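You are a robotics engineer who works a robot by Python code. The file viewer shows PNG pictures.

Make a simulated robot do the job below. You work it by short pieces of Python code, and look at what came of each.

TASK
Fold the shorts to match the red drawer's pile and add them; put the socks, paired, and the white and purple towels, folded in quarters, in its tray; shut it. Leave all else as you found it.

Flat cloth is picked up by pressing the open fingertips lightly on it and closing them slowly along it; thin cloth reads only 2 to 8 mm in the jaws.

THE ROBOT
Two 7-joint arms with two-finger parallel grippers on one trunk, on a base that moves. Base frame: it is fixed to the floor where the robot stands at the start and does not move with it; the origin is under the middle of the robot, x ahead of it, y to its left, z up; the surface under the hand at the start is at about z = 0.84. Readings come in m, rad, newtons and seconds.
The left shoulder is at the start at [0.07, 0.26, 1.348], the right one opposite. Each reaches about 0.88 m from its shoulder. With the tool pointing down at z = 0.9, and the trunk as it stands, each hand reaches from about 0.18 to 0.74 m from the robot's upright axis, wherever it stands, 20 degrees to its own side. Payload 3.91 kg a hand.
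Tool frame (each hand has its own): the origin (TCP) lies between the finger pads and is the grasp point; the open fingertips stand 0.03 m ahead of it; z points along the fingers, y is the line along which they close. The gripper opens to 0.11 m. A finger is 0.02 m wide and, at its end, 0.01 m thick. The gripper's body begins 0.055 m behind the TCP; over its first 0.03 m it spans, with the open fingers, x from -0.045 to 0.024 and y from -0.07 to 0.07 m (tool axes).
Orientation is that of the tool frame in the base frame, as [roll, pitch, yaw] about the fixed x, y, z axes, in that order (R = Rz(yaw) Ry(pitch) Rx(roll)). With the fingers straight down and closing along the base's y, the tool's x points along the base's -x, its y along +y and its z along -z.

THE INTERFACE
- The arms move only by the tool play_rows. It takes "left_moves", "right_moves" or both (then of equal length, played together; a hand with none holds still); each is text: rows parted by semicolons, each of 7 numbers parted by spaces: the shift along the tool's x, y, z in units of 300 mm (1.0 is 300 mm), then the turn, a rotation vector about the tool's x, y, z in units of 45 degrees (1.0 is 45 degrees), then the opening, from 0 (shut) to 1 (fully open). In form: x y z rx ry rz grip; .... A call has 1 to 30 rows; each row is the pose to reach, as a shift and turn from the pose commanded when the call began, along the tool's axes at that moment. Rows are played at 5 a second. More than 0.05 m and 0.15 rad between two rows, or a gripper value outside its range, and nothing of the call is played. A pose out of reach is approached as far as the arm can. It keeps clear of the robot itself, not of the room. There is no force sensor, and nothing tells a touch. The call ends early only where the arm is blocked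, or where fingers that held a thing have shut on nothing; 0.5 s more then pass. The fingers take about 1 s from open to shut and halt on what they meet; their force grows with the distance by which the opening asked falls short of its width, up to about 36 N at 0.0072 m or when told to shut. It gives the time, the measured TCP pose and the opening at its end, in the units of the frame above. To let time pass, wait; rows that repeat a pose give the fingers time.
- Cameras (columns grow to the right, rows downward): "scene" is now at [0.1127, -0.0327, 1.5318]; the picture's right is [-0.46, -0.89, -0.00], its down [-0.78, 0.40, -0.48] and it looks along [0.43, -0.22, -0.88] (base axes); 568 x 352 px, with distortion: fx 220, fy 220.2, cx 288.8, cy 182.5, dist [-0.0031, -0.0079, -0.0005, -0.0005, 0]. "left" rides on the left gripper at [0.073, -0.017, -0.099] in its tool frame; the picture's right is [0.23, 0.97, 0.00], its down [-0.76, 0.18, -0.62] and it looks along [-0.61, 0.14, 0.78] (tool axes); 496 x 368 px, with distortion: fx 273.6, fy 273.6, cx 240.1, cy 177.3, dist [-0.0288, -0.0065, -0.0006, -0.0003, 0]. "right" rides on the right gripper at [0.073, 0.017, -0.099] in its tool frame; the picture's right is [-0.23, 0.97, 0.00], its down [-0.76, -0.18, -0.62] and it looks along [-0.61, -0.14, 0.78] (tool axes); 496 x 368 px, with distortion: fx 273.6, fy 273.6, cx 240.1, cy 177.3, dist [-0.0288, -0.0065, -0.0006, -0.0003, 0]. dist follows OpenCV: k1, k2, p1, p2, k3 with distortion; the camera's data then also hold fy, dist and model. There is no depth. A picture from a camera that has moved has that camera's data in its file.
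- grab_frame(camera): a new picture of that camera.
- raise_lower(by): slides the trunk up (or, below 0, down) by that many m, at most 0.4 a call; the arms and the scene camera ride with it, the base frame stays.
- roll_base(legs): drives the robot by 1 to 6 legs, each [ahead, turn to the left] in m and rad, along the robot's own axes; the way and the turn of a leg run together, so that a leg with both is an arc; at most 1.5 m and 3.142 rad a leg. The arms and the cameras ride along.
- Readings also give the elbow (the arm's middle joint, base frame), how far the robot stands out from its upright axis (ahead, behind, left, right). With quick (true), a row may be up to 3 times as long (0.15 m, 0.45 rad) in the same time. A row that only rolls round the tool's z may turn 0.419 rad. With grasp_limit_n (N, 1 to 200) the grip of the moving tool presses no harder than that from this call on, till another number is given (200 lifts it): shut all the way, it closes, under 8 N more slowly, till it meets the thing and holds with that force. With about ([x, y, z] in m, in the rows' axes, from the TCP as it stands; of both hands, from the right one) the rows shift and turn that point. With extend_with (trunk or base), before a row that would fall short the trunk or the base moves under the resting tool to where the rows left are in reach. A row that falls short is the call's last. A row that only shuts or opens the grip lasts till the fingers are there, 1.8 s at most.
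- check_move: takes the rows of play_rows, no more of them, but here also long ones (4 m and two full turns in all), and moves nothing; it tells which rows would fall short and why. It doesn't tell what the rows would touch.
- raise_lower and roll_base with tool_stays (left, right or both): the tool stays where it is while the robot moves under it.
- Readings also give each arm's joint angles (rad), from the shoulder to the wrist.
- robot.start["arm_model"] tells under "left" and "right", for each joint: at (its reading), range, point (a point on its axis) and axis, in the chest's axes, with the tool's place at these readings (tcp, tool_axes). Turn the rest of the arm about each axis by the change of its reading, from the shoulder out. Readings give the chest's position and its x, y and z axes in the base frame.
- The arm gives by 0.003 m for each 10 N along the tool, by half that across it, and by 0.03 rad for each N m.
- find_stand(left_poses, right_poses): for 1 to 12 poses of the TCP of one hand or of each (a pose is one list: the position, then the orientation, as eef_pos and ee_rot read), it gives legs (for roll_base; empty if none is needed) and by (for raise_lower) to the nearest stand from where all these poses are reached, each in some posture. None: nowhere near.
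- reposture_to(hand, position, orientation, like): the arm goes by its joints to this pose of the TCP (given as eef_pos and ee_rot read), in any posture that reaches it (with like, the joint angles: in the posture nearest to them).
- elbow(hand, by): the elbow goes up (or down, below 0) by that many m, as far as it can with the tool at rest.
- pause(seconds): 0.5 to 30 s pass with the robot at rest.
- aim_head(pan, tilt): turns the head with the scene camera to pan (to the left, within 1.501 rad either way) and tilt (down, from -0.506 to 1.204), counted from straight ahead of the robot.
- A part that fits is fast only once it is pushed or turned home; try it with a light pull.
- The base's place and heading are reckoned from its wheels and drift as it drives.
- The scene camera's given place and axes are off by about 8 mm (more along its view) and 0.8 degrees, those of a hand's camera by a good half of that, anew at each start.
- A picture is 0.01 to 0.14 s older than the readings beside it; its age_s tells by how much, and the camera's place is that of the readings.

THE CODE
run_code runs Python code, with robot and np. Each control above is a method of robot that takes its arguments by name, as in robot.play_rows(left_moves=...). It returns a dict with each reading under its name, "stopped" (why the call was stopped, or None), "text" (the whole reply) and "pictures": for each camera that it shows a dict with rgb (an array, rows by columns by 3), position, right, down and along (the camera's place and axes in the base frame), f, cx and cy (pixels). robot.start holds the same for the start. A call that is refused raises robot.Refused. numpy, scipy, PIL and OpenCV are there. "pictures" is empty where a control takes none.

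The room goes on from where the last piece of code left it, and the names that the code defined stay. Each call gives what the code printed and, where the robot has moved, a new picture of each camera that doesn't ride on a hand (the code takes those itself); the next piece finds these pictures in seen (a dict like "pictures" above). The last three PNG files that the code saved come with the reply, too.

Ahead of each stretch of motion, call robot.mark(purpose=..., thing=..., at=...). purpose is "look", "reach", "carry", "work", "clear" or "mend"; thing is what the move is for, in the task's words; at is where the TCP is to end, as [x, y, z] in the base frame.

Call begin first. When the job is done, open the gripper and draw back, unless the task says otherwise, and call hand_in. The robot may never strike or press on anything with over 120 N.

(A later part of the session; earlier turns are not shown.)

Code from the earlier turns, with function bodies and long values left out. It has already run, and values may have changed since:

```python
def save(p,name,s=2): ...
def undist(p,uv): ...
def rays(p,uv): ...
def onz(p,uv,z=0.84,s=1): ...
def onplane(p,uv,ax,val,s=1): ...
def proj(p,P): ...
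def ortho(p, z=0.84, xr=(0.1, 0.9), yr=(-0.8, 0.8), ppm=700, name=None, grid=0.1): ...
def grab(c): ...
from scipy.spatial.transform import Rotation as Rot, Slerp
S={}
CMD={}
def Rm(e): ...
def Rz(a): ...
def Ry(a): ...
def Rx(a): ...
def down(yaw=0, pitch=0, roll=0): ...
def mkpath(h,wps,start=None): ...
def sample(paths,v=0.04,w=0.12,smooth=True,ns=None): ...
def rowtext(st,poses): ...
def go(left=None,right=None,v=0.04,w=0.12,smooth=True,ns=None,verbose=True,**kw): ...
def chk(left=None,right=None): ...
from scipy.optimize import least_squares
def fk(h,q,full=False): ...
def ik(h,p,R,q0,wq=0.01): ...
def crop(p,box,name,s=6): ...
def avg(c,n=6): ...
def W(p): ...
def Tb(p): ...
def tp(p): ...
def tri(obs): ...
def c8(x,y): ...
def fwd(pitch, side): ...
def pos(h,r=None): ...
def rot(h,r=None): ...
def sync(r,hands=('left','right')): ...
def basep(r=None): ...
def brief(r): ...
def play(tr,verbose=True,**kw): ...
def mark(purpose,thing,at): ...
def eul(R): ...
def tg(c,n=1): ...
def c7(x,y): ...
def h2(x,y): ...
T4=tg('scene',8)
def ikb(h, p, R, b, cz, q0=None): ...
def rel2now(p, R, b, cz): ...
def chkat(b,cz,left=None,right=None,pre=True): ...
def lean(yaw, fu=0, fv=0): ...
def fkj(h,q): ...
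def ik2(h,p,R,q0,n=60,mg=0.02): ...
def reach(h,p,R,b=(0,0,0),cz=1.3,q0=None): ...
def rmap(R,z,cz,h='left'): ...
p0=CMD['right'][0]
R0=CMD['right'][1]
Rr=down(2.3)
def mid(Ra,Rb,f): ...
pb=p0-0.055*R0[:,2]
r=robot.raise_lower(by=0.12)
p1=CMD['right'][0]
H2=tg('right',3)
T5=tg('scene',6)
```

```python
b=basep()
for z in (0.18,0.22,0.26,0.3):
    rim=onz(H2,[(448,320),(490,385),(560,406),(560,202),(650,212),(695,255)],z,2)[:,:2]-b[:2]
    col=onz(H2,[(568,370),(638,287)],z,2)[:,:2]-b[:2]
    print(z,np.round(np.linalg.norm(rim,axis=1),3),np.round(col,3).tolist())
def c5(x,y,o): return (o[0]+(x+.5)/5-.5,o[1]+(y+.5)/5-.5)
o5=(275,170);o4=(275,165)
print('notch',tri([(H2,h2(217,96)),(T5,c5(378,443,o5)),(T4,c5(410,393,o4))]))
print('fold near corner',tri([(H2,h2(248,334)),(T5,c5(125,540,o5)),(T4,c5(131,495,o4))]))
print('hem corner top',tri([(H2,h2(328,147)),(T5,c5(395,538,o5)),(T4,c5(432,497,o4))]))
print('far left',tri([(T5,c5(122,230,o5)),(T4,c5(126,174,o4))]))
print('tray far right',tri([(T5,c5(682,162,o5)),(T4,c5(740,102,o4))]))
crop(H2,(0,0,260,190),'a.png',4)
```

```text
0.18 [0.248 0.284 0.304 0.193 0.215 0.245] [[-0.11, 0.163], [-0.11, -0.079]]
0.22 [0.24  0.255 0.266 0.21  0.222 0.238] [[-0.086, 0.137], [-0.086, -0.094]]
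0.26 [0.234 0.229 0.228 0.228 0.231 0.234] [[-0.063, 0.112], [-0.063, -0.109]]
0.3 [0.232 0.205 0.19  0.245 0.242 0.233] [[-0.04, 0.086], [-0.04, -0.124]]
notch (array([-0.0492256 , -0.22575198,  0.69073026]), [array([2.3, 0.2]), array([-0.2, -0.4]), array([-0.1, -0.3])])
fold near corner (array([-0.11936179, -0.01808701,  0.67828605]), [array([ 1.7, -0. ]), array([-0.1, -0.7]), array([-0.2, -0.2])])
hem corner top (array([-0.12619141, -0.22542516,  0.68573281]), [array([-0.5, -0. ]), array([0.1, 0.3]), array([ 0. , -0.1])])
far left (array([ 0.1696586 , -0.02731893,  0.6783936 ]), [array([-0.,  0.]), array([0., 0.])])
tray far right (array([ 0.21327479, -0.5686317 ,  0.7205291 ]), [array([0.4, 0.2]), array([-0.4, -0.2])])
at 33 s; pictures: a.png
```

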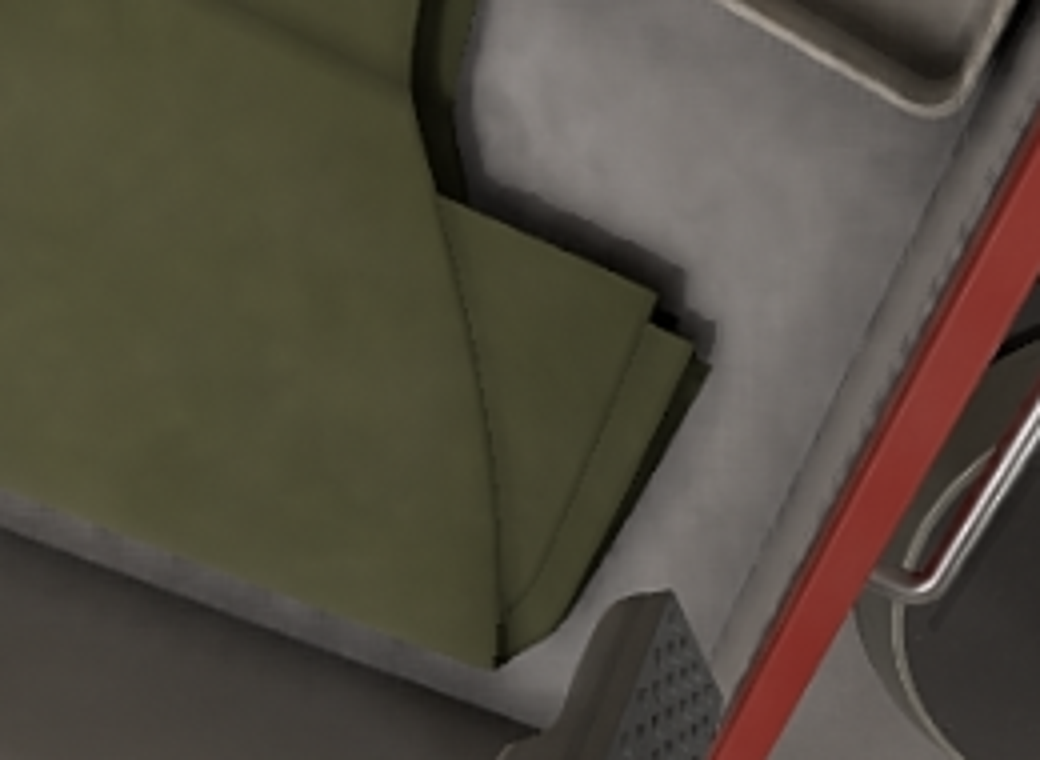

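```python
def chkseq(seq,cz):
    # seq: list of (b,(pL,RL),(pR,RR)); robot-relative check from the present pose
    a={}
    for h,i in (('left',1),('right',2)):
        a[h+'_moves']=rowtext(CMD[h],[(*rel2now(*s[i],s[0],cz),1.0) for s in seq])
    return robot.check_move(**a)['text']
for (ub,vb,h0,h1) in ((0.05,0.30,0.42,-0.15),(0.05,0.26,0.45,-0.1),(0.03,0.26,0.45,-0.1)):
  for cz in (1.25,1.34):
    b0=(ub,vb,h0);b1=(ub,vb,h1)
    yl=-3.1;yr=3.1
    seq=[(b0,([0.335,0.61,0.95],lean(-2.2)),([0.68,0.42,0.97],lean(3.1,0.1))),
         (b0,([0.335,0.61,0.868],lean(yl)),([0.715,0.51,0.868],lean(yr,0.15))),
         (b0,([0.335,0.43,1.08],lean(yl)),([0.715,0.47,0.98],lean(yr,0.15))),
         (b1,([0.335,0.22,1.08],lean(yl,0,-0.2)),([0.715,0.17,0.98],lean(yr,0.25))),
         (b1,([0.335,0.1,0.97],lean(yl,0,-0.3)),([0.715,0.15,0.93],lean(yr,0.25))),
         (b1,([0.335,0.034,0.88],lean(yl,0,-0.3)),([0.715,0.134,0.88],lean(yr,0.25)))]
    print(ub,vb,h0,h1,cz,chkseq(seq,cz)[:700])
```

```text
0.05 0.3 0.42 -0.15 1.25 left hand would fall short: row 6 (row 6: the arm would meet the robot's body; short by 0.003 m and 0.0 rad; the last pose is in reach with the trunk moved by -0.45 m; with extend_with the robot looks for a place from which the rows are in reach)
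0.05 0.3 0.42 -0.15 1.34 left hand would fall short: row 6 (row 6: the arm would meet the robot's body; short by 0.013 m and 0.0 rad; the last pose is in reach with the trunk moved by -0.55 m; with extend_with the robot looks for a place from which the rows are in reach)
right hand would fall short: row 2, 3 (row 2: joint 3 at its end (1 is at the shoulder); short by 0.025 m and 0.017 rad; another posture of the arm reaches the last pose; with extend_with the robot looks for a place from which the rows are in reach)
0.05 0.26 0.45 -0.1 1.25 right hand would fall short: row 2, 3 (row 2: joint 3 at its end (1 is at the shoulder); short by 0.018 m and 0.0 rad; another posture of the arm reaches the last pose; with extend_with the robot looks for a place from which the rows are in reach)
0.05 0.26 0.45 -0.1 1.34 right hand would fall short: row 2, 3 (row 2: joint 3 at its end (1 is at the shoulder); short by 0.048 m and 0.017 rad; another posture of the arm reaches the last pose; with extend_with the robot looks for a place from which the rows are in reach)
0.03 0.26 0.45 -0.1 1.25 right hand would fall short: row 2, 3 (row 2: joint 3 at its end (1 is at the shoulder); short by 0.036 m and 0.0 rad; another posture of the arm reaches the last pose; with extend_with the robot looks for a place from which the rows are in reach)
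0.03 0.26 0.45 -0.1 1.34 right hand would fall short: row 2, 3 (row 2: joint 3 at its end (1 is at the shoulder); short by 0.066 m and 0.017 rad; another posture of the arm reaches the last pose; with extend_with the robot looks for a place from which the rows are in reach)
at 33 s; pictures: scene
```

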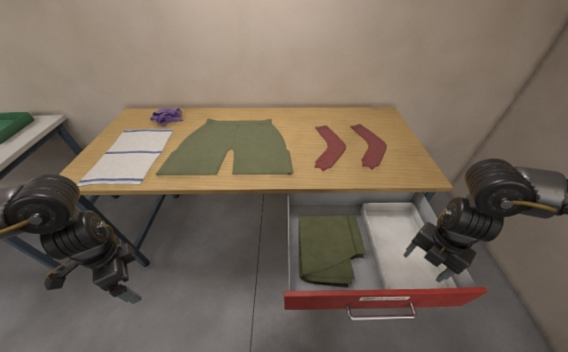

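```python
def simlegs(b,legs,n=20):
    b=np.array(b,float);out=[b.copy()]
    for s,a in legs:
        for i in range(n):
            h=b[2]+a/n/2;b=b+[s/n*np.cos(h),s/n*np.sin(h),a/n];out.append(b.copy())
    return np.array(out)
def colclear(path,drawer=True):
    # least distance of the column (x -0.22..-0.06, y +-0.11) from the open drawer and the bench top; base disc from the legs
    xs=np.linspace(-0.22,-0.06,5);ys=np.linspace(-0.11,0.11,7)
    C=np.array([(x,y) for x in xs for y in ys]);out=[9,9,9]
    def dbox(P,lo,hi): return np.linalg.norm(np.maximum(0,np.maximum(np.array(lo)-P,P-np.array(hi))),axis=1).min()
    for b in path:
        P=C@Rz(b[2])[:2,:2].T+b[:2]
        if drawer: out[0]=min(out[0],dbox(P,(-0.23,-0.61),(0.2,0.045)),dbox(P,(-0.285,-0.41),(0.2,-0.16)))
        out[1]=min(out[1],dbox(P,(0.195,-0.7),(0.95,1.1)))
        out[2]=min(out[2],dbox(b[None,:2],(0.21,0.98),(0.95,1.08))-0.28,dbox(b[None,:2],(0.21,-0.68),(0.95,-0.6))-0.28)
    return np.round(out,3)
b=basep();goal=np.array([0.05,0.31,0.5])
f=lambda x:[[0,x[0]],[x[1],-x[0]],[x[2],goal[2]-b[2]]]
s=least_squares(lambda x:simlegs(b,f(x))[-1][:2]-goal[:2],[0.9,0.5,0.2],bounds=([0.95,0.3,0.1],[1.0,0.7,0.4]))
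legs=[[float(a),float(c)] for a,c in f(s.x)];print(legs,simlegs(b,legs)[-1],colclear(simlegs(b,legs)))
mark('reach','shorts',[0.335,0.61,0.99])
r=robot.roll_base(legs=legs);print(r['stopped'])
r=robot.aim_head(pan=-0.45,tilt=1.05);sync(r);brief(r)
T6=tg('scene',6);save(T6,'a.png')
ortho(T6,z=0.842,xr=(0.15,0.98),yr=(-0.25,1.12),ppm=900,name='o1.png',grid=0.05)
```

```text
Traceback (most recent call last):
  File "code24", line 21, in <module>
    s=least_squares(lambda x:simlegs(b,f(x))[-1][:2]-goal[:2],[0.9,0.5,0.2],bounds=([0.95,0.3,0.1],[1.0,0.7,0.4]))
ValueError: Initial guess is outside of provided bounds
at 33 s; pictures: none, as the robot has not moved
```

```python
s=least_squares(lambda x:simlegs(b,f(x))[-1][:2]-goal[:2],[0.97,0.5,0.2],bounds=([0.95,0.3,0.1],[1.0,0.7,0.4]))
legs=[[float(a),float(c)] for a,c in f(s.x)];cl=colclear(simlegs(b,legs));print(legs,simlegs(b,legs)[-1],cl)
assert cl.min()>0.04
mark('reach','shorts',[0.335,0.61,0.99])
r=robot.roll_base(legs=legs);print(r['stopped'])
r=robot.aim_head(pan=-0.45,tilt=1.05);sync(r);brief(r)
T6=tg('scene',6);save(T6,'a.png')
ortho(T6,z=0.842,xr=(0.15,0.98),yr=(-0.25,1.12),ppm=900,name='o1.png',grid=0.05)
```

```text
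[[0.0, 0.9743211780522497], [0.5232799878448229, -0.9743211780522497], [0.2038327381586136, 0.504]] [0.05000013 0.30999967 0.5       ] [0.06  0.145 0.409]
None
left [0.1509 0.8491 0.9902] z [ 0.  0. -1.] x [-0.89  0.46 -0.  ] w 0.11 q [ 1.32  1.18 -1.6   2.24 -1.43 -0.24  1.63] el [-0.05  0.96  1.3 ]
right [0.5551 0.2086 1.0009] z [ 0.  0. -1.] x [ 0.95 -0.31 -0.  ] w 0.0777 q [ 1.48  1.01 -1.74  2.21 -1.4  -0.19  0.45] el [ 0.58 -0.02  1.31]
t 42.3 base [0.042 0.326 0.517] chest z 1.3385 stopped None
at 42 s; pictures: scene, a.png, o1.png
```

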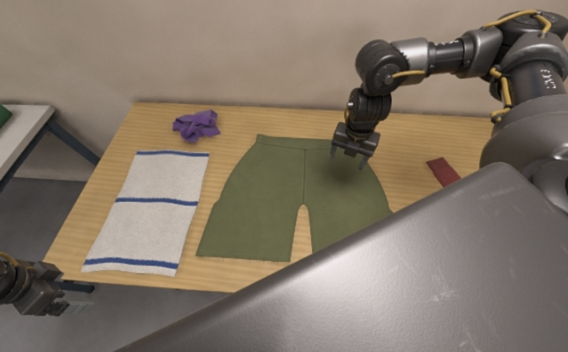

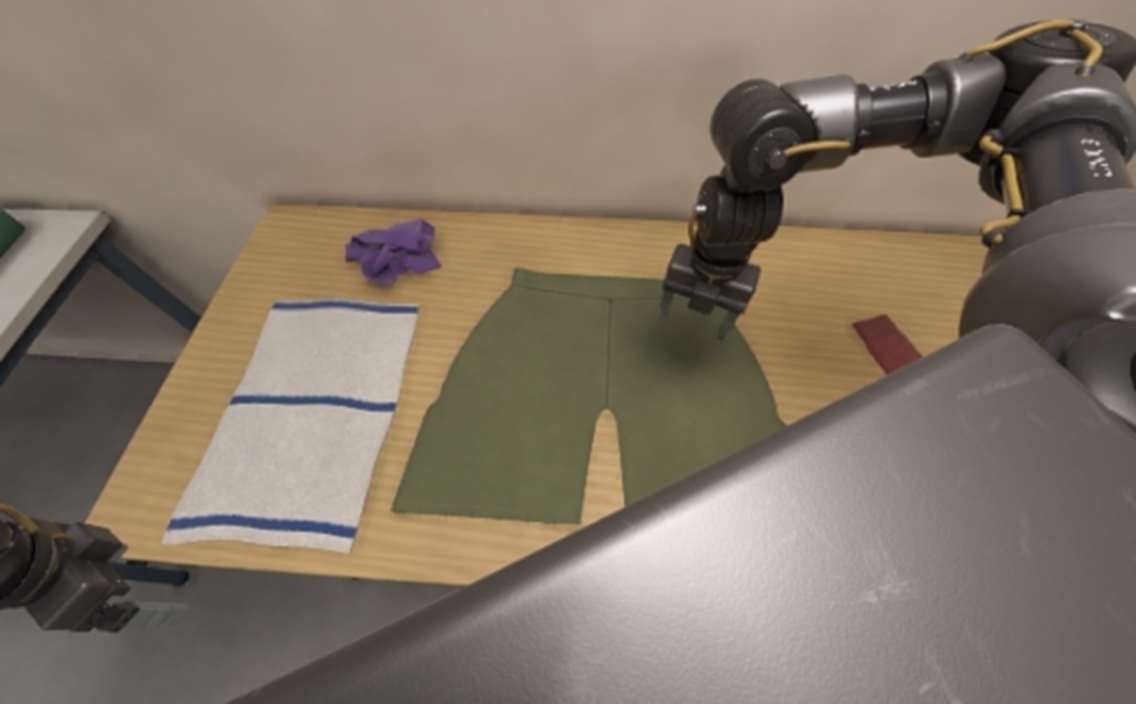

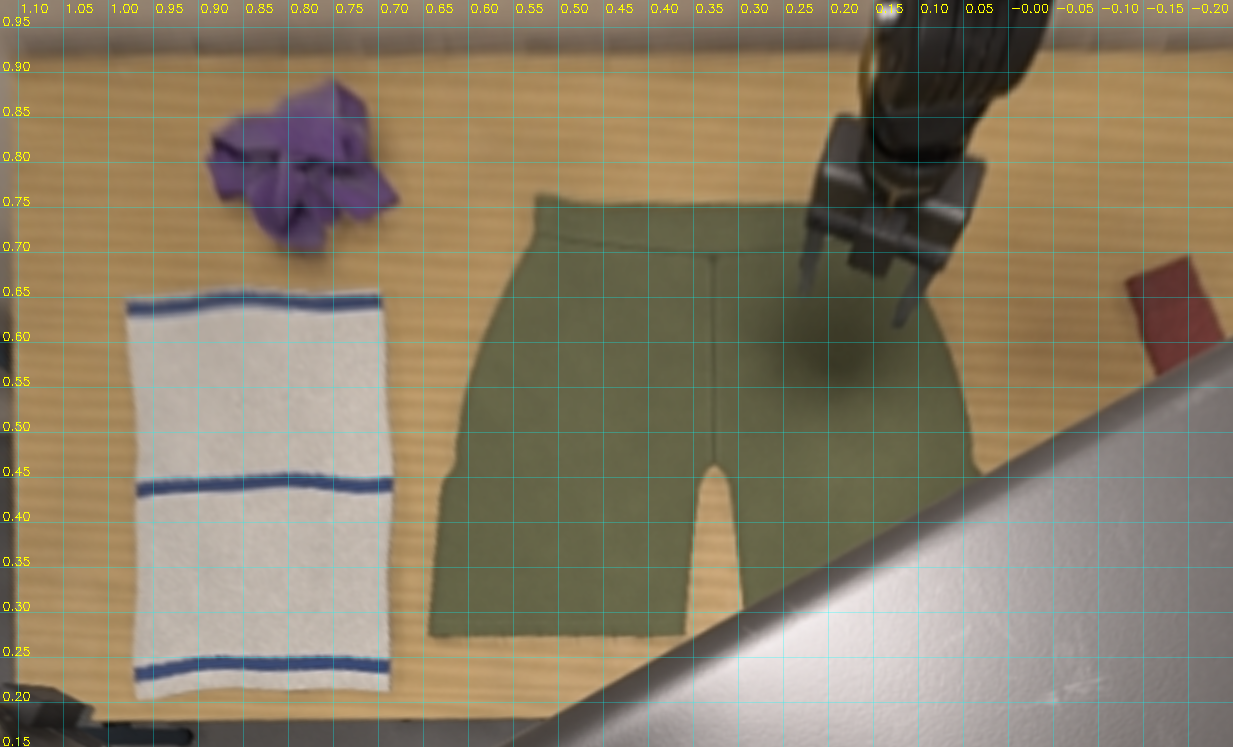

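```python
mark('reach','shorts',[0.312,0.625,0.92])
r=robot.raise_lower(by=-0.08);sync(r)
RLn=down(-np.pi/2);RRf=lean(np.pi,0.18)
Lp=[([0.24,0.74,0.94],mid(CMD['left'][1],RLn,0.5),0.8),([0.315,0.625,0.92],RLn,0.59)]
Rp=[([0.62,0.36,0.945],mid(CMD['right'][1],RRf,0.5),0.65),([0.71,0.485,0.92],RRf,0.59)]
t=chk(Lp,Rp)
assert 'every row' in t['text']
go(Lp,Rp)
HL=tg('left',3);HR=tg('right',3);save(HL,'a.png');save(HR,'b.png')
```

```text
every row is in reach
left [0.3154 0.6242 0.9192] z [-0.  0. -1.] x [-0.  1.  0.] w 0.0645 q [ 1.65  0.27 -1.99  2.17 -1.2  -0.16  1.33] el [0.26 0.83 1.27]
right [0.7103 0.4852 0.9185] z [ 0.18 -0.   -0.98] x [0.98 0.   0.18] w 0.0646 q [ 1.62  0.19 -2.07  1.09 -1.13  0.09 -0.1 ] el [0.58 0.28 1.26]
t 46.6 base [0.042 0.326 0.517] chest z 1.2587 stopped None
at 47 s; pictures: scene, a.png, b.png
```

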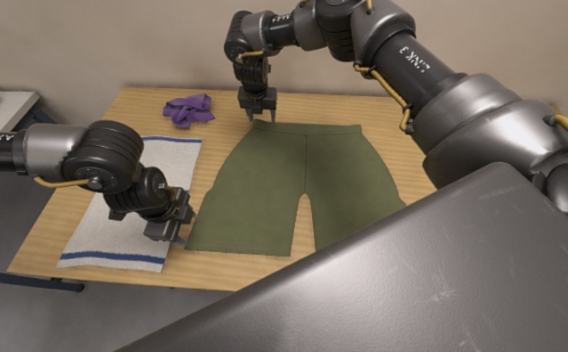

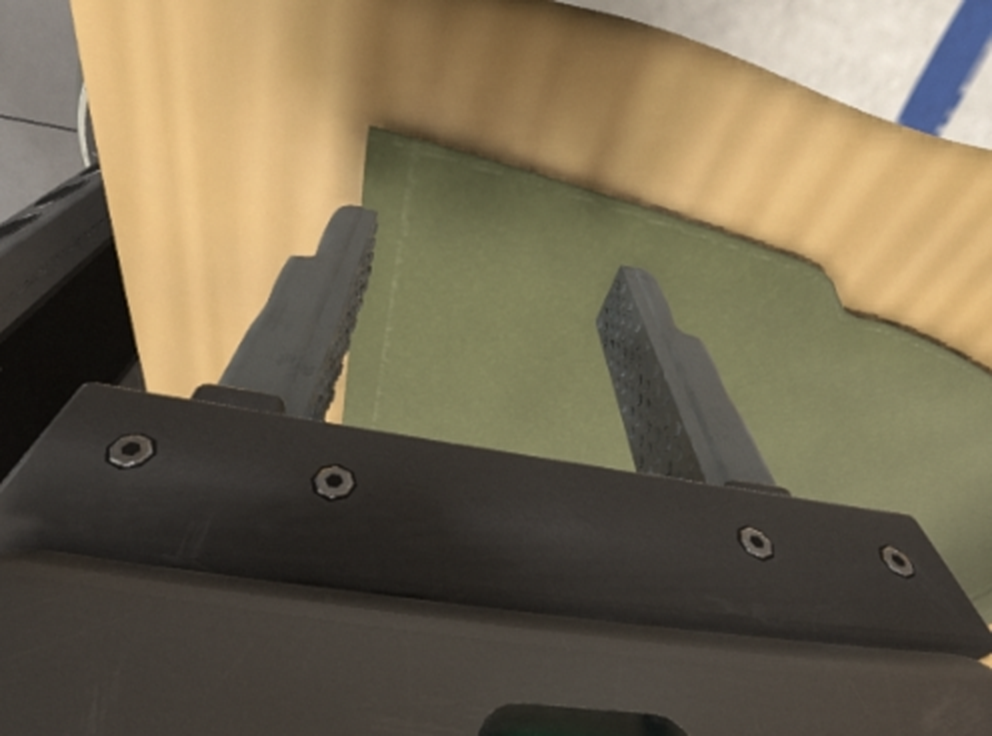

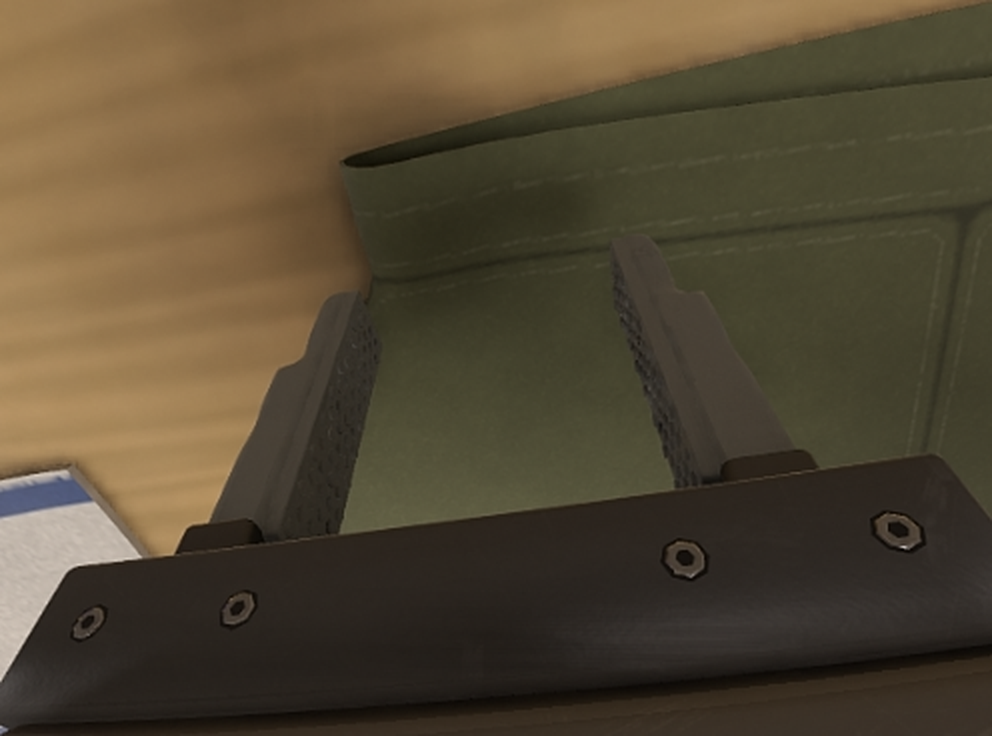

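```python
T7=tg('scene',6)
print('hem corner',tri([(HL,h2(371,127)),(T6,h2(392,512))]))
print('step',tri([(HL,h2(821,266)),(T6,h2(427,411))]))
print('waist corner',tri([(HR,h2(341,163)),(T6,h2(515,268))]))
print('towel corner',tri([(HR,h2(72,465)),(T6,h2(418,305))]))
print('seam T',tri([(HR,h2(970,210)),(T6,h2(611,299))]))
ortho(HL,z=0.843,xr=(0.15,0.55),yr=(0.4,0.75),ppm=2000,name='a.png',grid=0.02)
ortho(HR,z=0.843,xr=(0.55,0.85),yr=(0.28,0.72),ppm=2000,name='b.png',grid=0.02)
ortho(T7,z=0.842,xr=(0.15,0.98),yr=(-0.1,0.8),ppm=900,name='o1.png',grid=0.05)
```

```text
hem corner (array([0.27415696, 0.64179035, 0.83834415]), [array([-2.8, -1.8]), array([ 0.4, -0.6])])
step (array([0.44111302, 0.62991056, 0.83968182]), [array([-4. , -0.2]), array([-0.3, -0.7])])
waist corner (array([0.74812661, 0.52109117, 0.85835646]), [array([ 2.8, -0.6]), array([-0.4, -0.1])])
towel corner (array([0.65121879, 0.69362437, 0.84696397]), [array([-1.9,  0.3]), array([0.3, 0.3])])
seam T (array([0.69045443, 0.32701577, 0.8473267 ]), [array([ 2.5, -1.1]), array([-0.3,  0.2])])
at 47 s; pictures: a.png, b.png, o1.png
```

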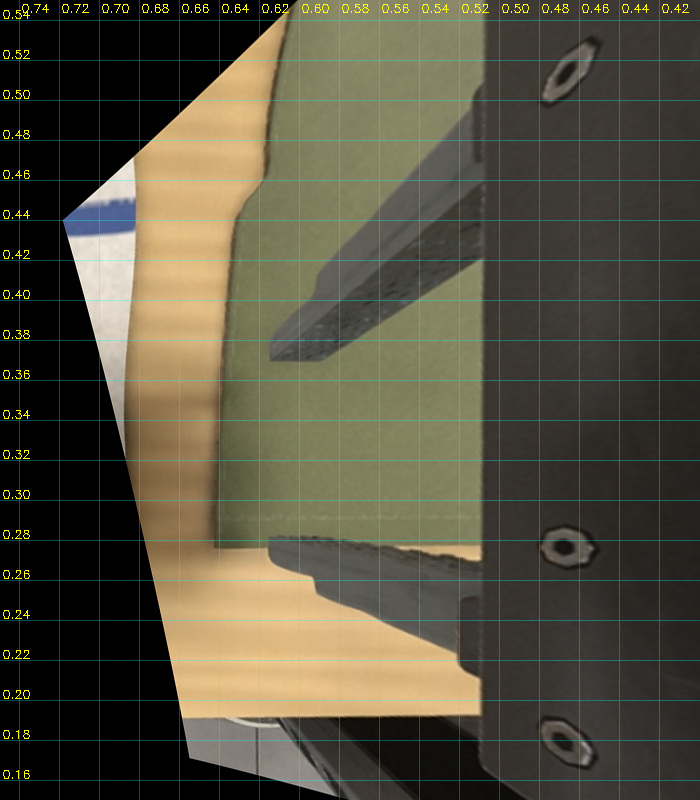

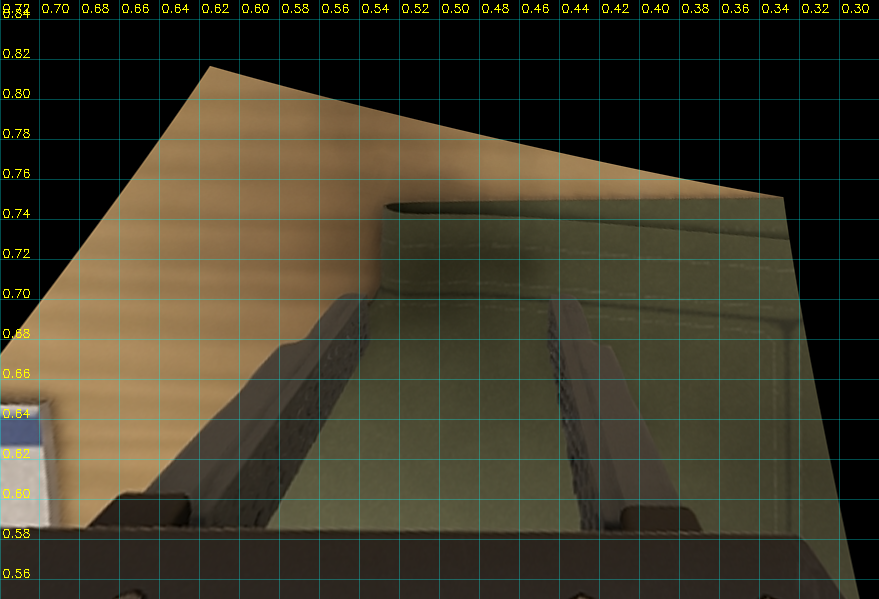

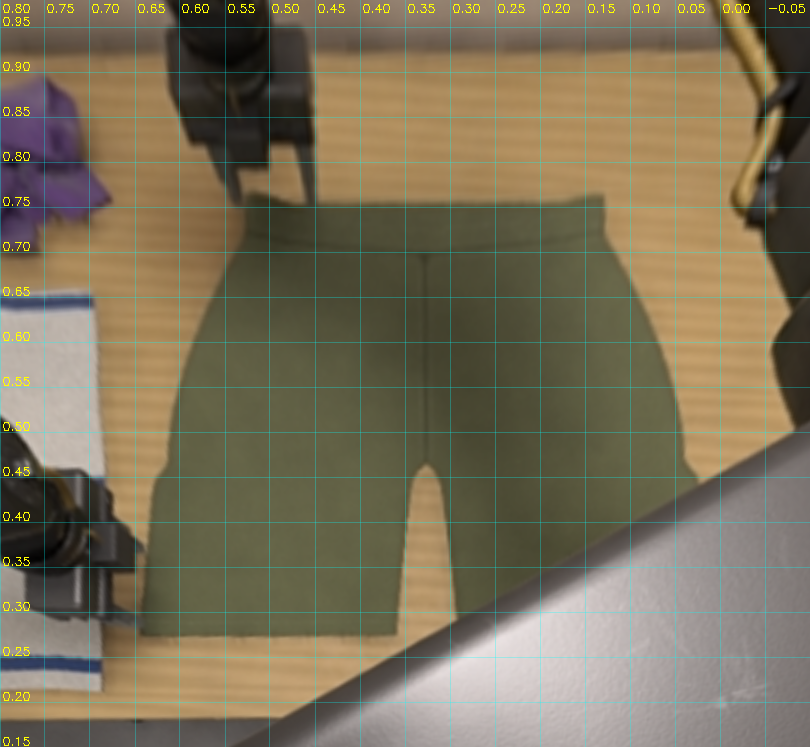

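```python
mark('reach','shorts',[0.3205,0.625,0.868])
go([([0.3205,0.625,0.88],RLn,0.59),([0.3205,0.625,0.8685],RLn,0.59)],[([0.713,0.504,0.882],RRf,0.53),([0.713,0.504,0.87],RRf,0.53)],v=[0.025,0.006])
HL=tg('left',2);HR=tg('right',2);save(HL,'a.png');save(HR,'b.png')
```

```text
left [0.3202 0.6247 0.8721] z [-0.  0. -1.] x [-0.  1.  0.] w 0.0643 q [ 1.54  0.26 -2.03  2.05 -1.16 -0.24  1.24] el [0.26 0.83 1.23]
right [0.7127 0.5045 0.8735] z [ 0.18 -0.01 -0.98] x [0.98 0.   0.18] w 0.0587 q [ 1.52  0.09 -2.12  0.88 -1.07  0.12 -0.17] el [0.56 0.31 1.23]
t 47.7 base [0.042 0.326 0.515] chest z 1.2592 stopped None
at 48 s; pictures: scene, a.png, b.png
```

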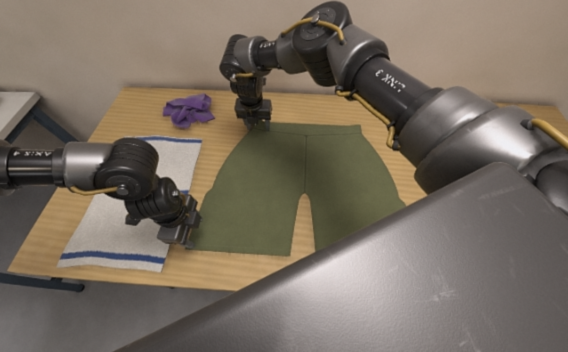

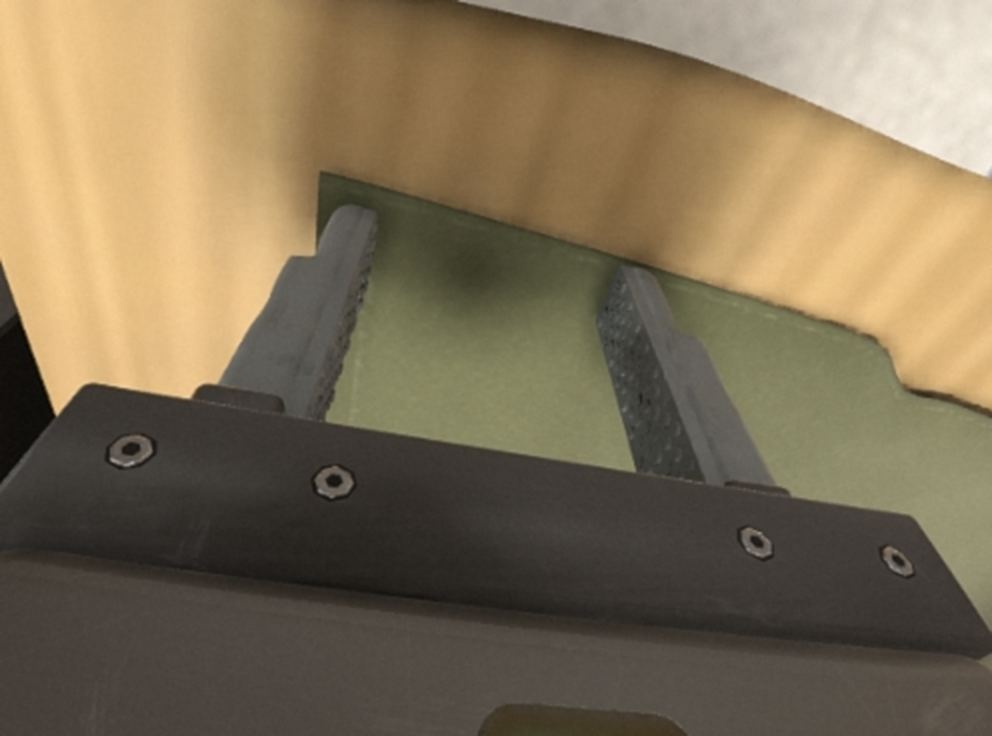

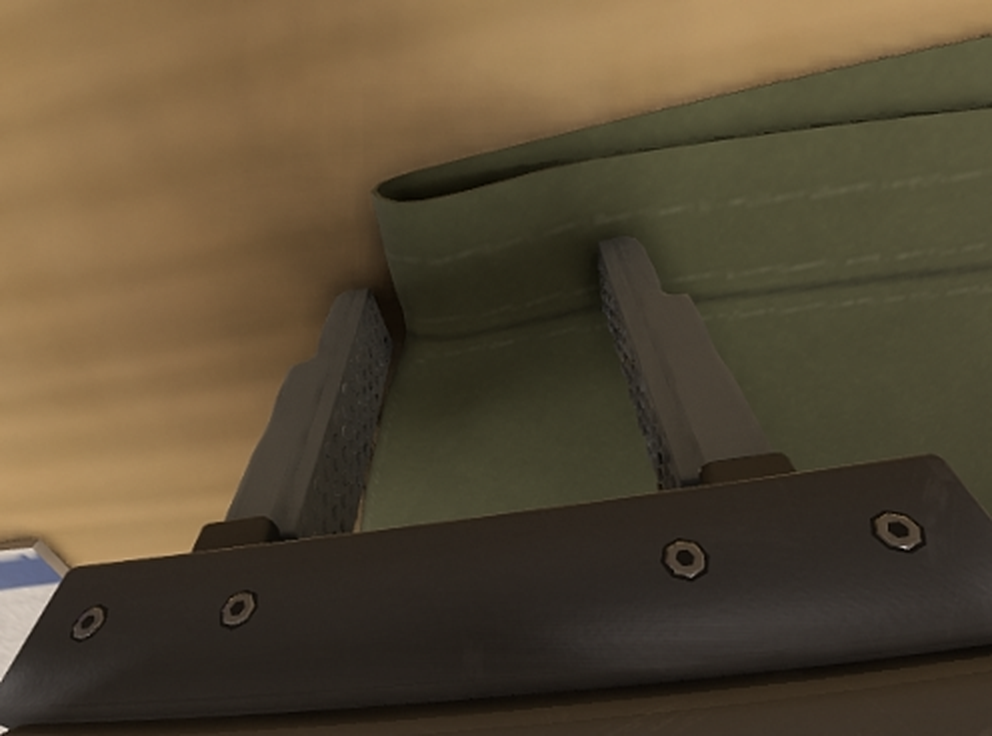

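```python
mark('work','shorts',[0.348,0.625,0.87])
go([([0.345,0.625,0.8693],RLn,0.11),([0.348,0.625,0.8698],RLn,0.0),(None,None,0.0)],[([0.713,0.484,0.871],RRf,0.11),([0.713,0.481,0.8715],RRf,0.0),(None,None,0.0)],ns=[7,1,2],smooth=False)
HL=tg('left',2);HR=tg('right',2);save(HL,'a.png');save(HR,'b.png')
```

```text
left [0.3477 0.624  0.8727] z [ 0.01 -0.   -1.  ] x [-0.  1. -0.] w 0.004 q [ 1.54  0.24 -2.01  1.96 -1.16 -0.19  1.17] el [0.27 0.82 1.24]
right [0.7116 0.4824 0.8738] z [ 0.18  0.   -0.98] x [0.98 0.   0.18] w 0.0051 q [ 1.54  0.17 -2.09  1.01 -1.07  0.06 -0.14] el [0.58 0.29 1.23]
t 50.1 base [0.042 0.326 0.517] chest z 1.2587 stopped None
at 50 s; pictures: scene, a.png, b.png
```

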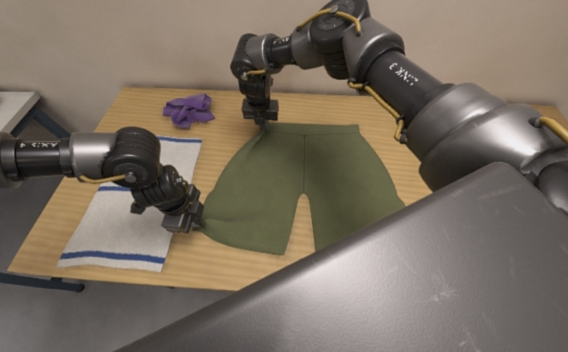

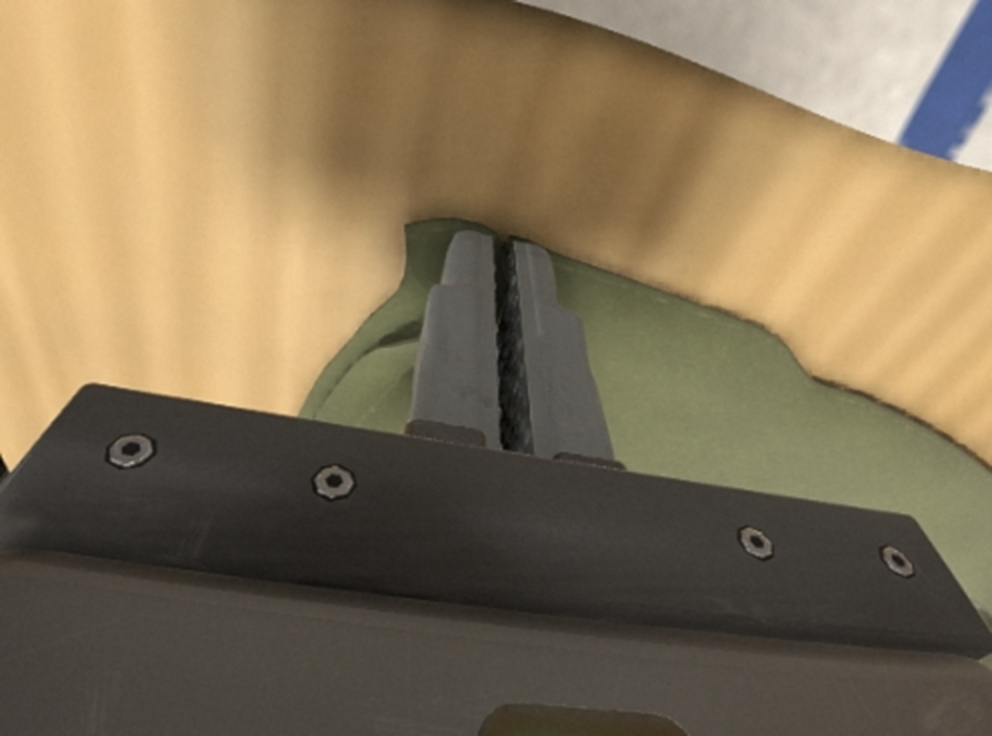

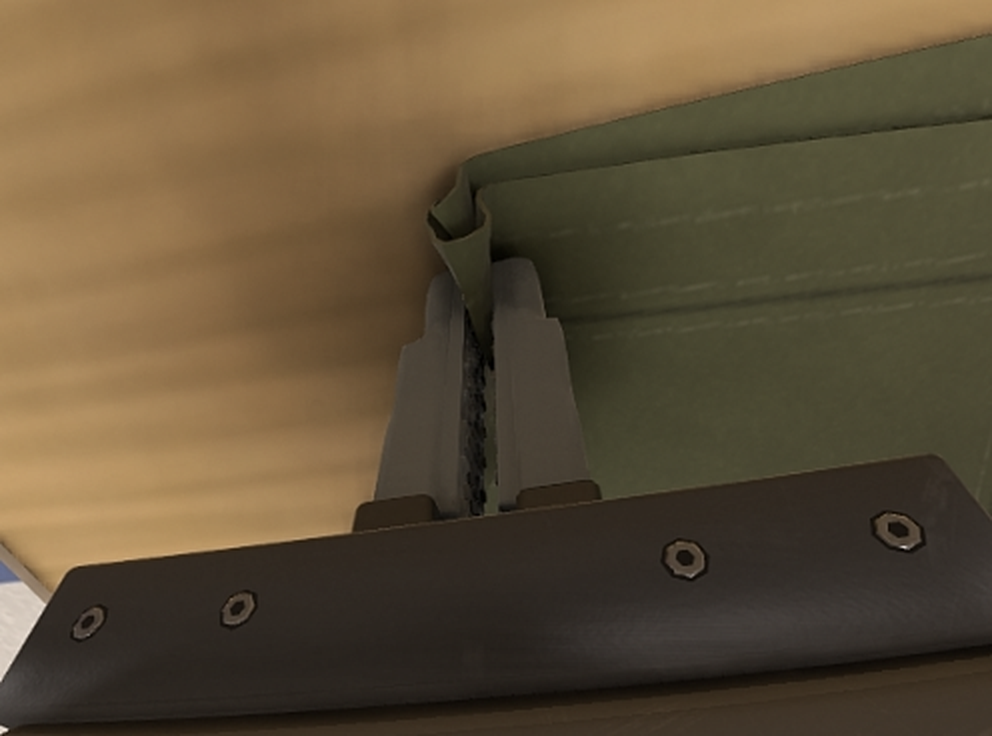

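```python
b=basep();b1=(b[0],b[1],-0.28);cz=S['r']['chest position'][2]
A_L=([0.35,0.42,1.05],RLn);A_R=([0.685,0.295,0.985],lean(np.pi,0.3,0.1))
seq=[(b,([0.35,0.57,0.96],RLn),([0.705,0.44,0.94],lean(np.pi,0.2))),
     (b,A_L,A_R),((b[0],b[1],0.12),A_L,A_R),(b1,A_L,A_R),
     (b1,([0.35,0.24,1.06],lean(-np.pi/2,0,-0.1)),([0.70,0.235,0.965],lean(np.pi,0.33,0.1))),
     (b1,([0.35,0.09,0.97],lean(-np.pi/2,0,-0.25)),([0.705,0.19,0.925],lean(np.pi,0.35,0.1))),
     (b1,([0.345,0.03,0.885],lean(-np.pi/2,0,-0.3)),([0.71,0.17,0.885],lean(np.pi,0.35,0.1)))]
print(chkseq(seq,cz))
```

```text
left hand would fall short: row 4, 5, 6, 7 (row 4: joint 4 at its end (1 is at the shoulder); short by 0.083 m and 0.244 rad; another posture of the arm reaches the last pose; with extend_with the robot looks for a place from which the rows are in reach)
right hand would fall short: row 4 (row 4: joint 2 at its end (1 is at the shoulder); short by 0.008 m and 0.017 rad; another posture of the arm reaches the last pose; with extend_with the robot looks for a place from which the rows are in reach)
at 50 s; pictures: scene
```

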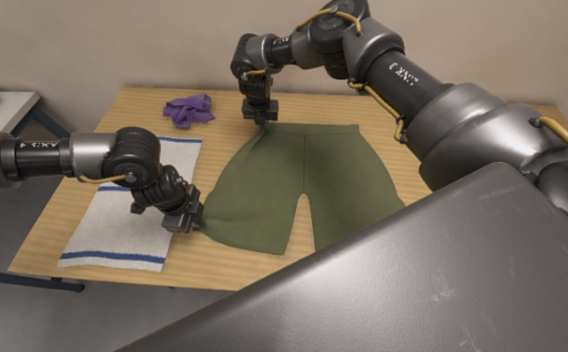

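```python
for h1 in (-0.28,-0.2):
  for (nv,nz,nl) in ((0.38,1.03,-0.3),(0.36,1.02,-0.2),(0.40,1.02,-0.4)):
    b1=(b[0],b[1],h1)
    A_L=([0.36,nv,nz],lean(-np.pi/2,nl));A_R=([0.685,0.28,0.975],lean(np.pi,0.33,0.15))
    seq=[(b,([0.35,0.57,0.96],RLn),([0.705,0.44,0.94],lean(np.pi,0.2))),
     (b,A_L,A_R),((b[0],b[1],0.12),A_L,A_R),(b1,A_L,A_R),
     (b1,([0.355,0.24,1.03],lean(-np.pi/2,nl/2,-0.1)),([0.70,0.235,0.96],lean(np.pi,0.33,0.1))),
     (b1,([0.35,0.09,0.97],lean(-np.pi/2,0,-0.25)),([0.705,0.19,0.925],lean(np.pi,0.35,0.1))),
     (b1,([0.345,0.03,0.885],lean(-np.pi/2,0,-0.3)),([0.71,0.17,0.885],lean(np.pi,0.35,0.1)))]
    print(h1,nv,nz,nl,chkseq(seq,cz)[:500])
```

```text
-0.28 0.38 1.03 -0.3 left hand would fall short: row 6, 7 (row 6: the arm would meet the other arm; short by 0.024 m and 0.035 rad; another posture of the arm reaches the last pose; with extend_with the robot looks for a place from which the rows are in reach)
-0.28 0.36 1.02 -0.2 left hand would fall short: row 6, 7 (row 6: the arm would meet the other arm; short by 0.024 m and 0.035 rad; another posture of the arm reaches the last pose; with extend_with the robot looks for a place from which the rows are in reach)
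-0.28 0.4 1.02 -0.4 left hand would fall short: row 6, 7 (row 6: the arm would meet the other arm; short by 0.024 m and 0.035 rad; another posture of the arm reaches the last pose; with extend_with the robot looks for a place from which the rows are in reach)
right hand would fall short: row 7 (row 7: the arm would meet the other arm; short by 0.038 m and 0.0 rad; another posture of the arm reaches the last pose; with extend_with the robot looks for a place from which the rows are in reach)
-0.2 0.38 1.03 -0.3 left hand would fall short: row 7 (row 7: joint 2 at its end (1 is at the shoulder); short by 0.007 m and 0.0 rad; no clear posture reaches the last pose from here; it does with the tool turned by [-0.175, 0.175, -0.07] rad about the base axes; with extend_with the robot looks for a place from which the rows are in reach)
-0.2 0.36 1.02 -0.2 left hand would fall short: row 7 (row 7: joint 2 at its end (1 is at the shoulder); short by 0.007 m and 0.0 rad; no clear posture reaches the last pose from here; it does with the tool turned by [-0.175, 0.175, -0.07] rad about the base axes; with extend_with the robot looks for a place from which the rows are in reach)
-0.2 0.4 1.02 -0.4 left hand would fall short: row 7 (row 7: joint 2 at its end (1 is at the shoulder); short by 0.007 m and 0.0 rad; no clear posture reaches the last pose from here; it does with the tool turned by [-0.175, 0.175, -0.07] rad about the base axes; with extend_with the robot looks for a place from which the rows are in reach)
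at 50 s; pictures: scene
```

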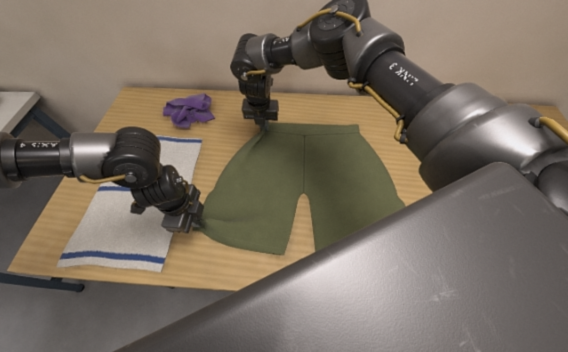

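```python
mark('work','shorts',[0.36,0.38,1.03])
go([([0.348,0.615,0.895],RLn,0),([0.352,0.55,0.97],lean(-np.pi/2,-0.1),0),([0.36,0.38,1.03],lean(-np.pi/2,-0.3),0)],
   [([0.712,0.478,0.892],RRf,0),([0.705,0.425,0.945],lean(np.pi,0.22,0.05),0),([0.688,0.29,0.975],lean(np.pi,0.33,0.15),0)],v=[0.012,0.025,0.03])
HL=tg('left',2);HR=tg('right',2);save(HL,'a.png');save(HR,'b.png');save(tg('scene',2),'c.png')
```

```text
left [0.3596 0.3797 1.0292] z [-0.29 -0.   -0.96] x [ 0.  1. -0.] w 0.0039 q [ 1.9  -0.39 -1.8   1.66 -1.19  0.57  1.55] el [0.34 0.59 1.36]
right [0.6885 0.2897 0.9733] z [ 0.32  0.14 -0.94] x [ 0.95 -0.04  0.32] w 0.005 q [ 1.8   0.85 -2.06  1.94 -1.08 -0.3   0.  ] el [0.59 0.03 1.31]
t 54.1 base [0.042 0.326 0.515] chest z 1.2577 stopped None
at 54 s; pictures: scene, a.png, b.png, c.png
```

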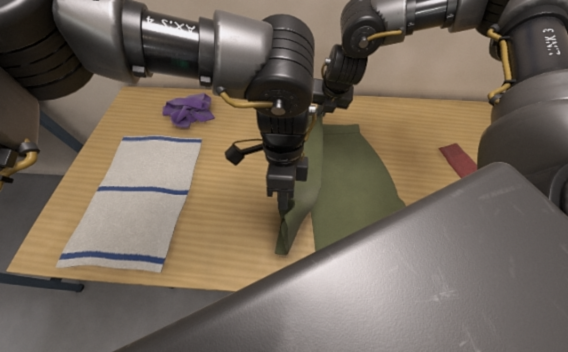

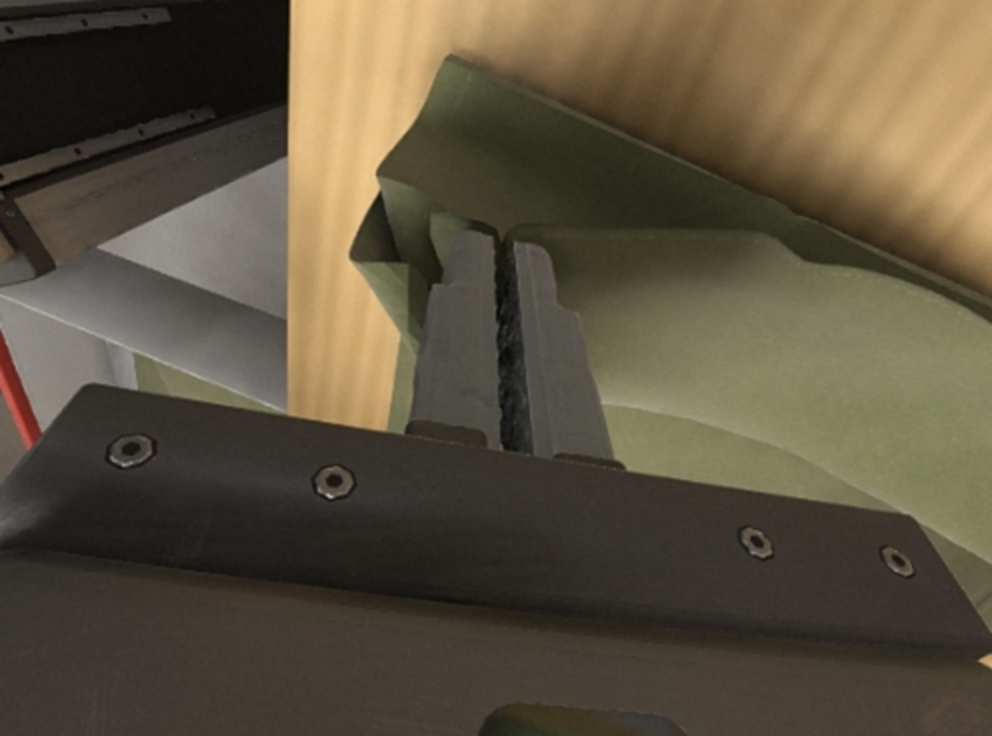

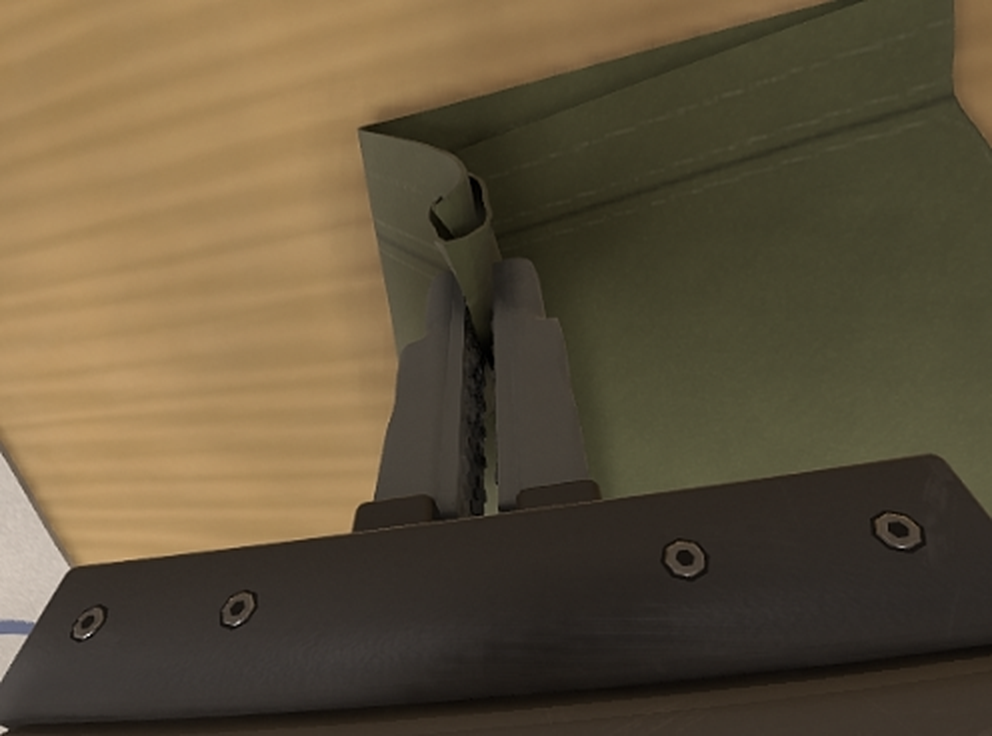

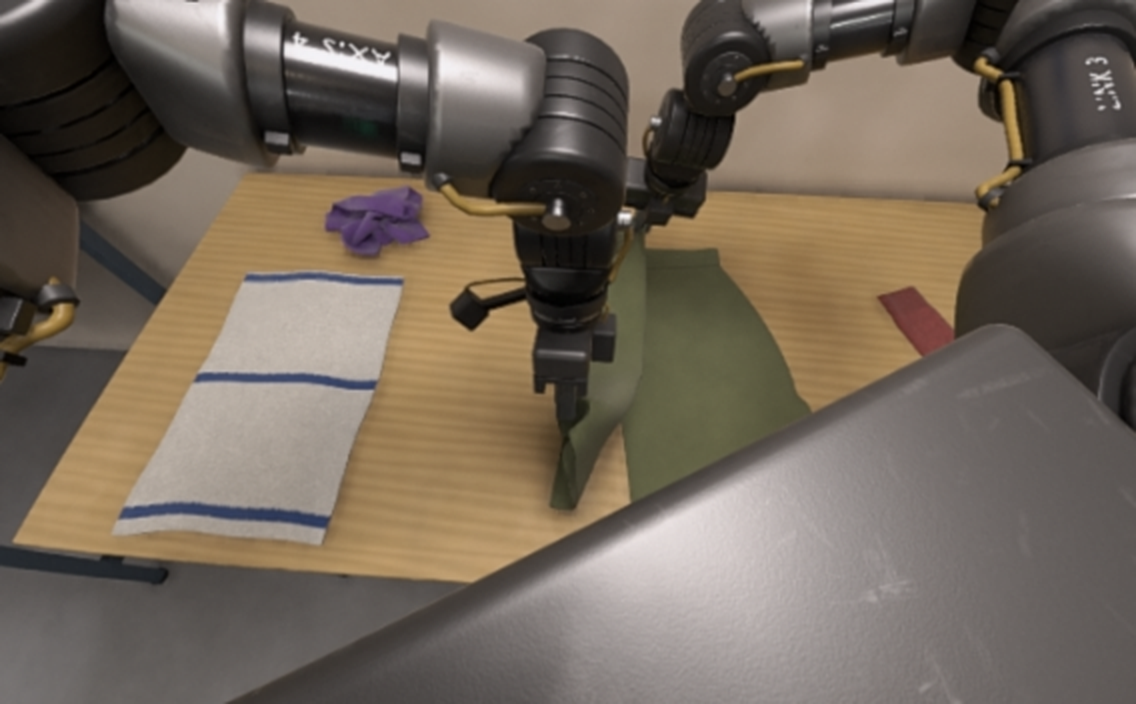

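```python
mark('work','shorts',[0.36,0.38,1.03])
r=robot.roll_base(legs=[[0,float(-0.2-basep()[2])]],tool_stays='both');print(r['stopped'])
r=robot.aim_head(pan=0.0,tilt=1.1);sync(r);brief(r)
T8=tg('scene',4);save(T8,'a.png');ortho(T8,z=0.844,xr=(0.15,0.98),yr=(-0.2,0.8),ppm=900,name='o1.png',grid=0.05)
```

```text
None
left [0.3604 0.3757 1.0299] z [-0.3   0.01 -0.96] x [0.01 1.   0.  ] w 0.0039 q [ 1.8   0.35 -1.75  2.39 -1.16  0.31  2.26] el [0.53 0.59 1.34]
right [0.6879 0.2824 0.9741] z [ 0.32  0.14 -0.94] x [ 0.95 -0.06  0.32] w 0.005 q [ 1.66 -0.23 -1.98  0.95 -0.97  0.11 -0.48] el [0.43 0.09 1.28]
t 62.4 base [ 0.04   0.324 -0.206] chest z 1.258 stopped None
at 62 s; pictures: scene, a.png, o1.png
```

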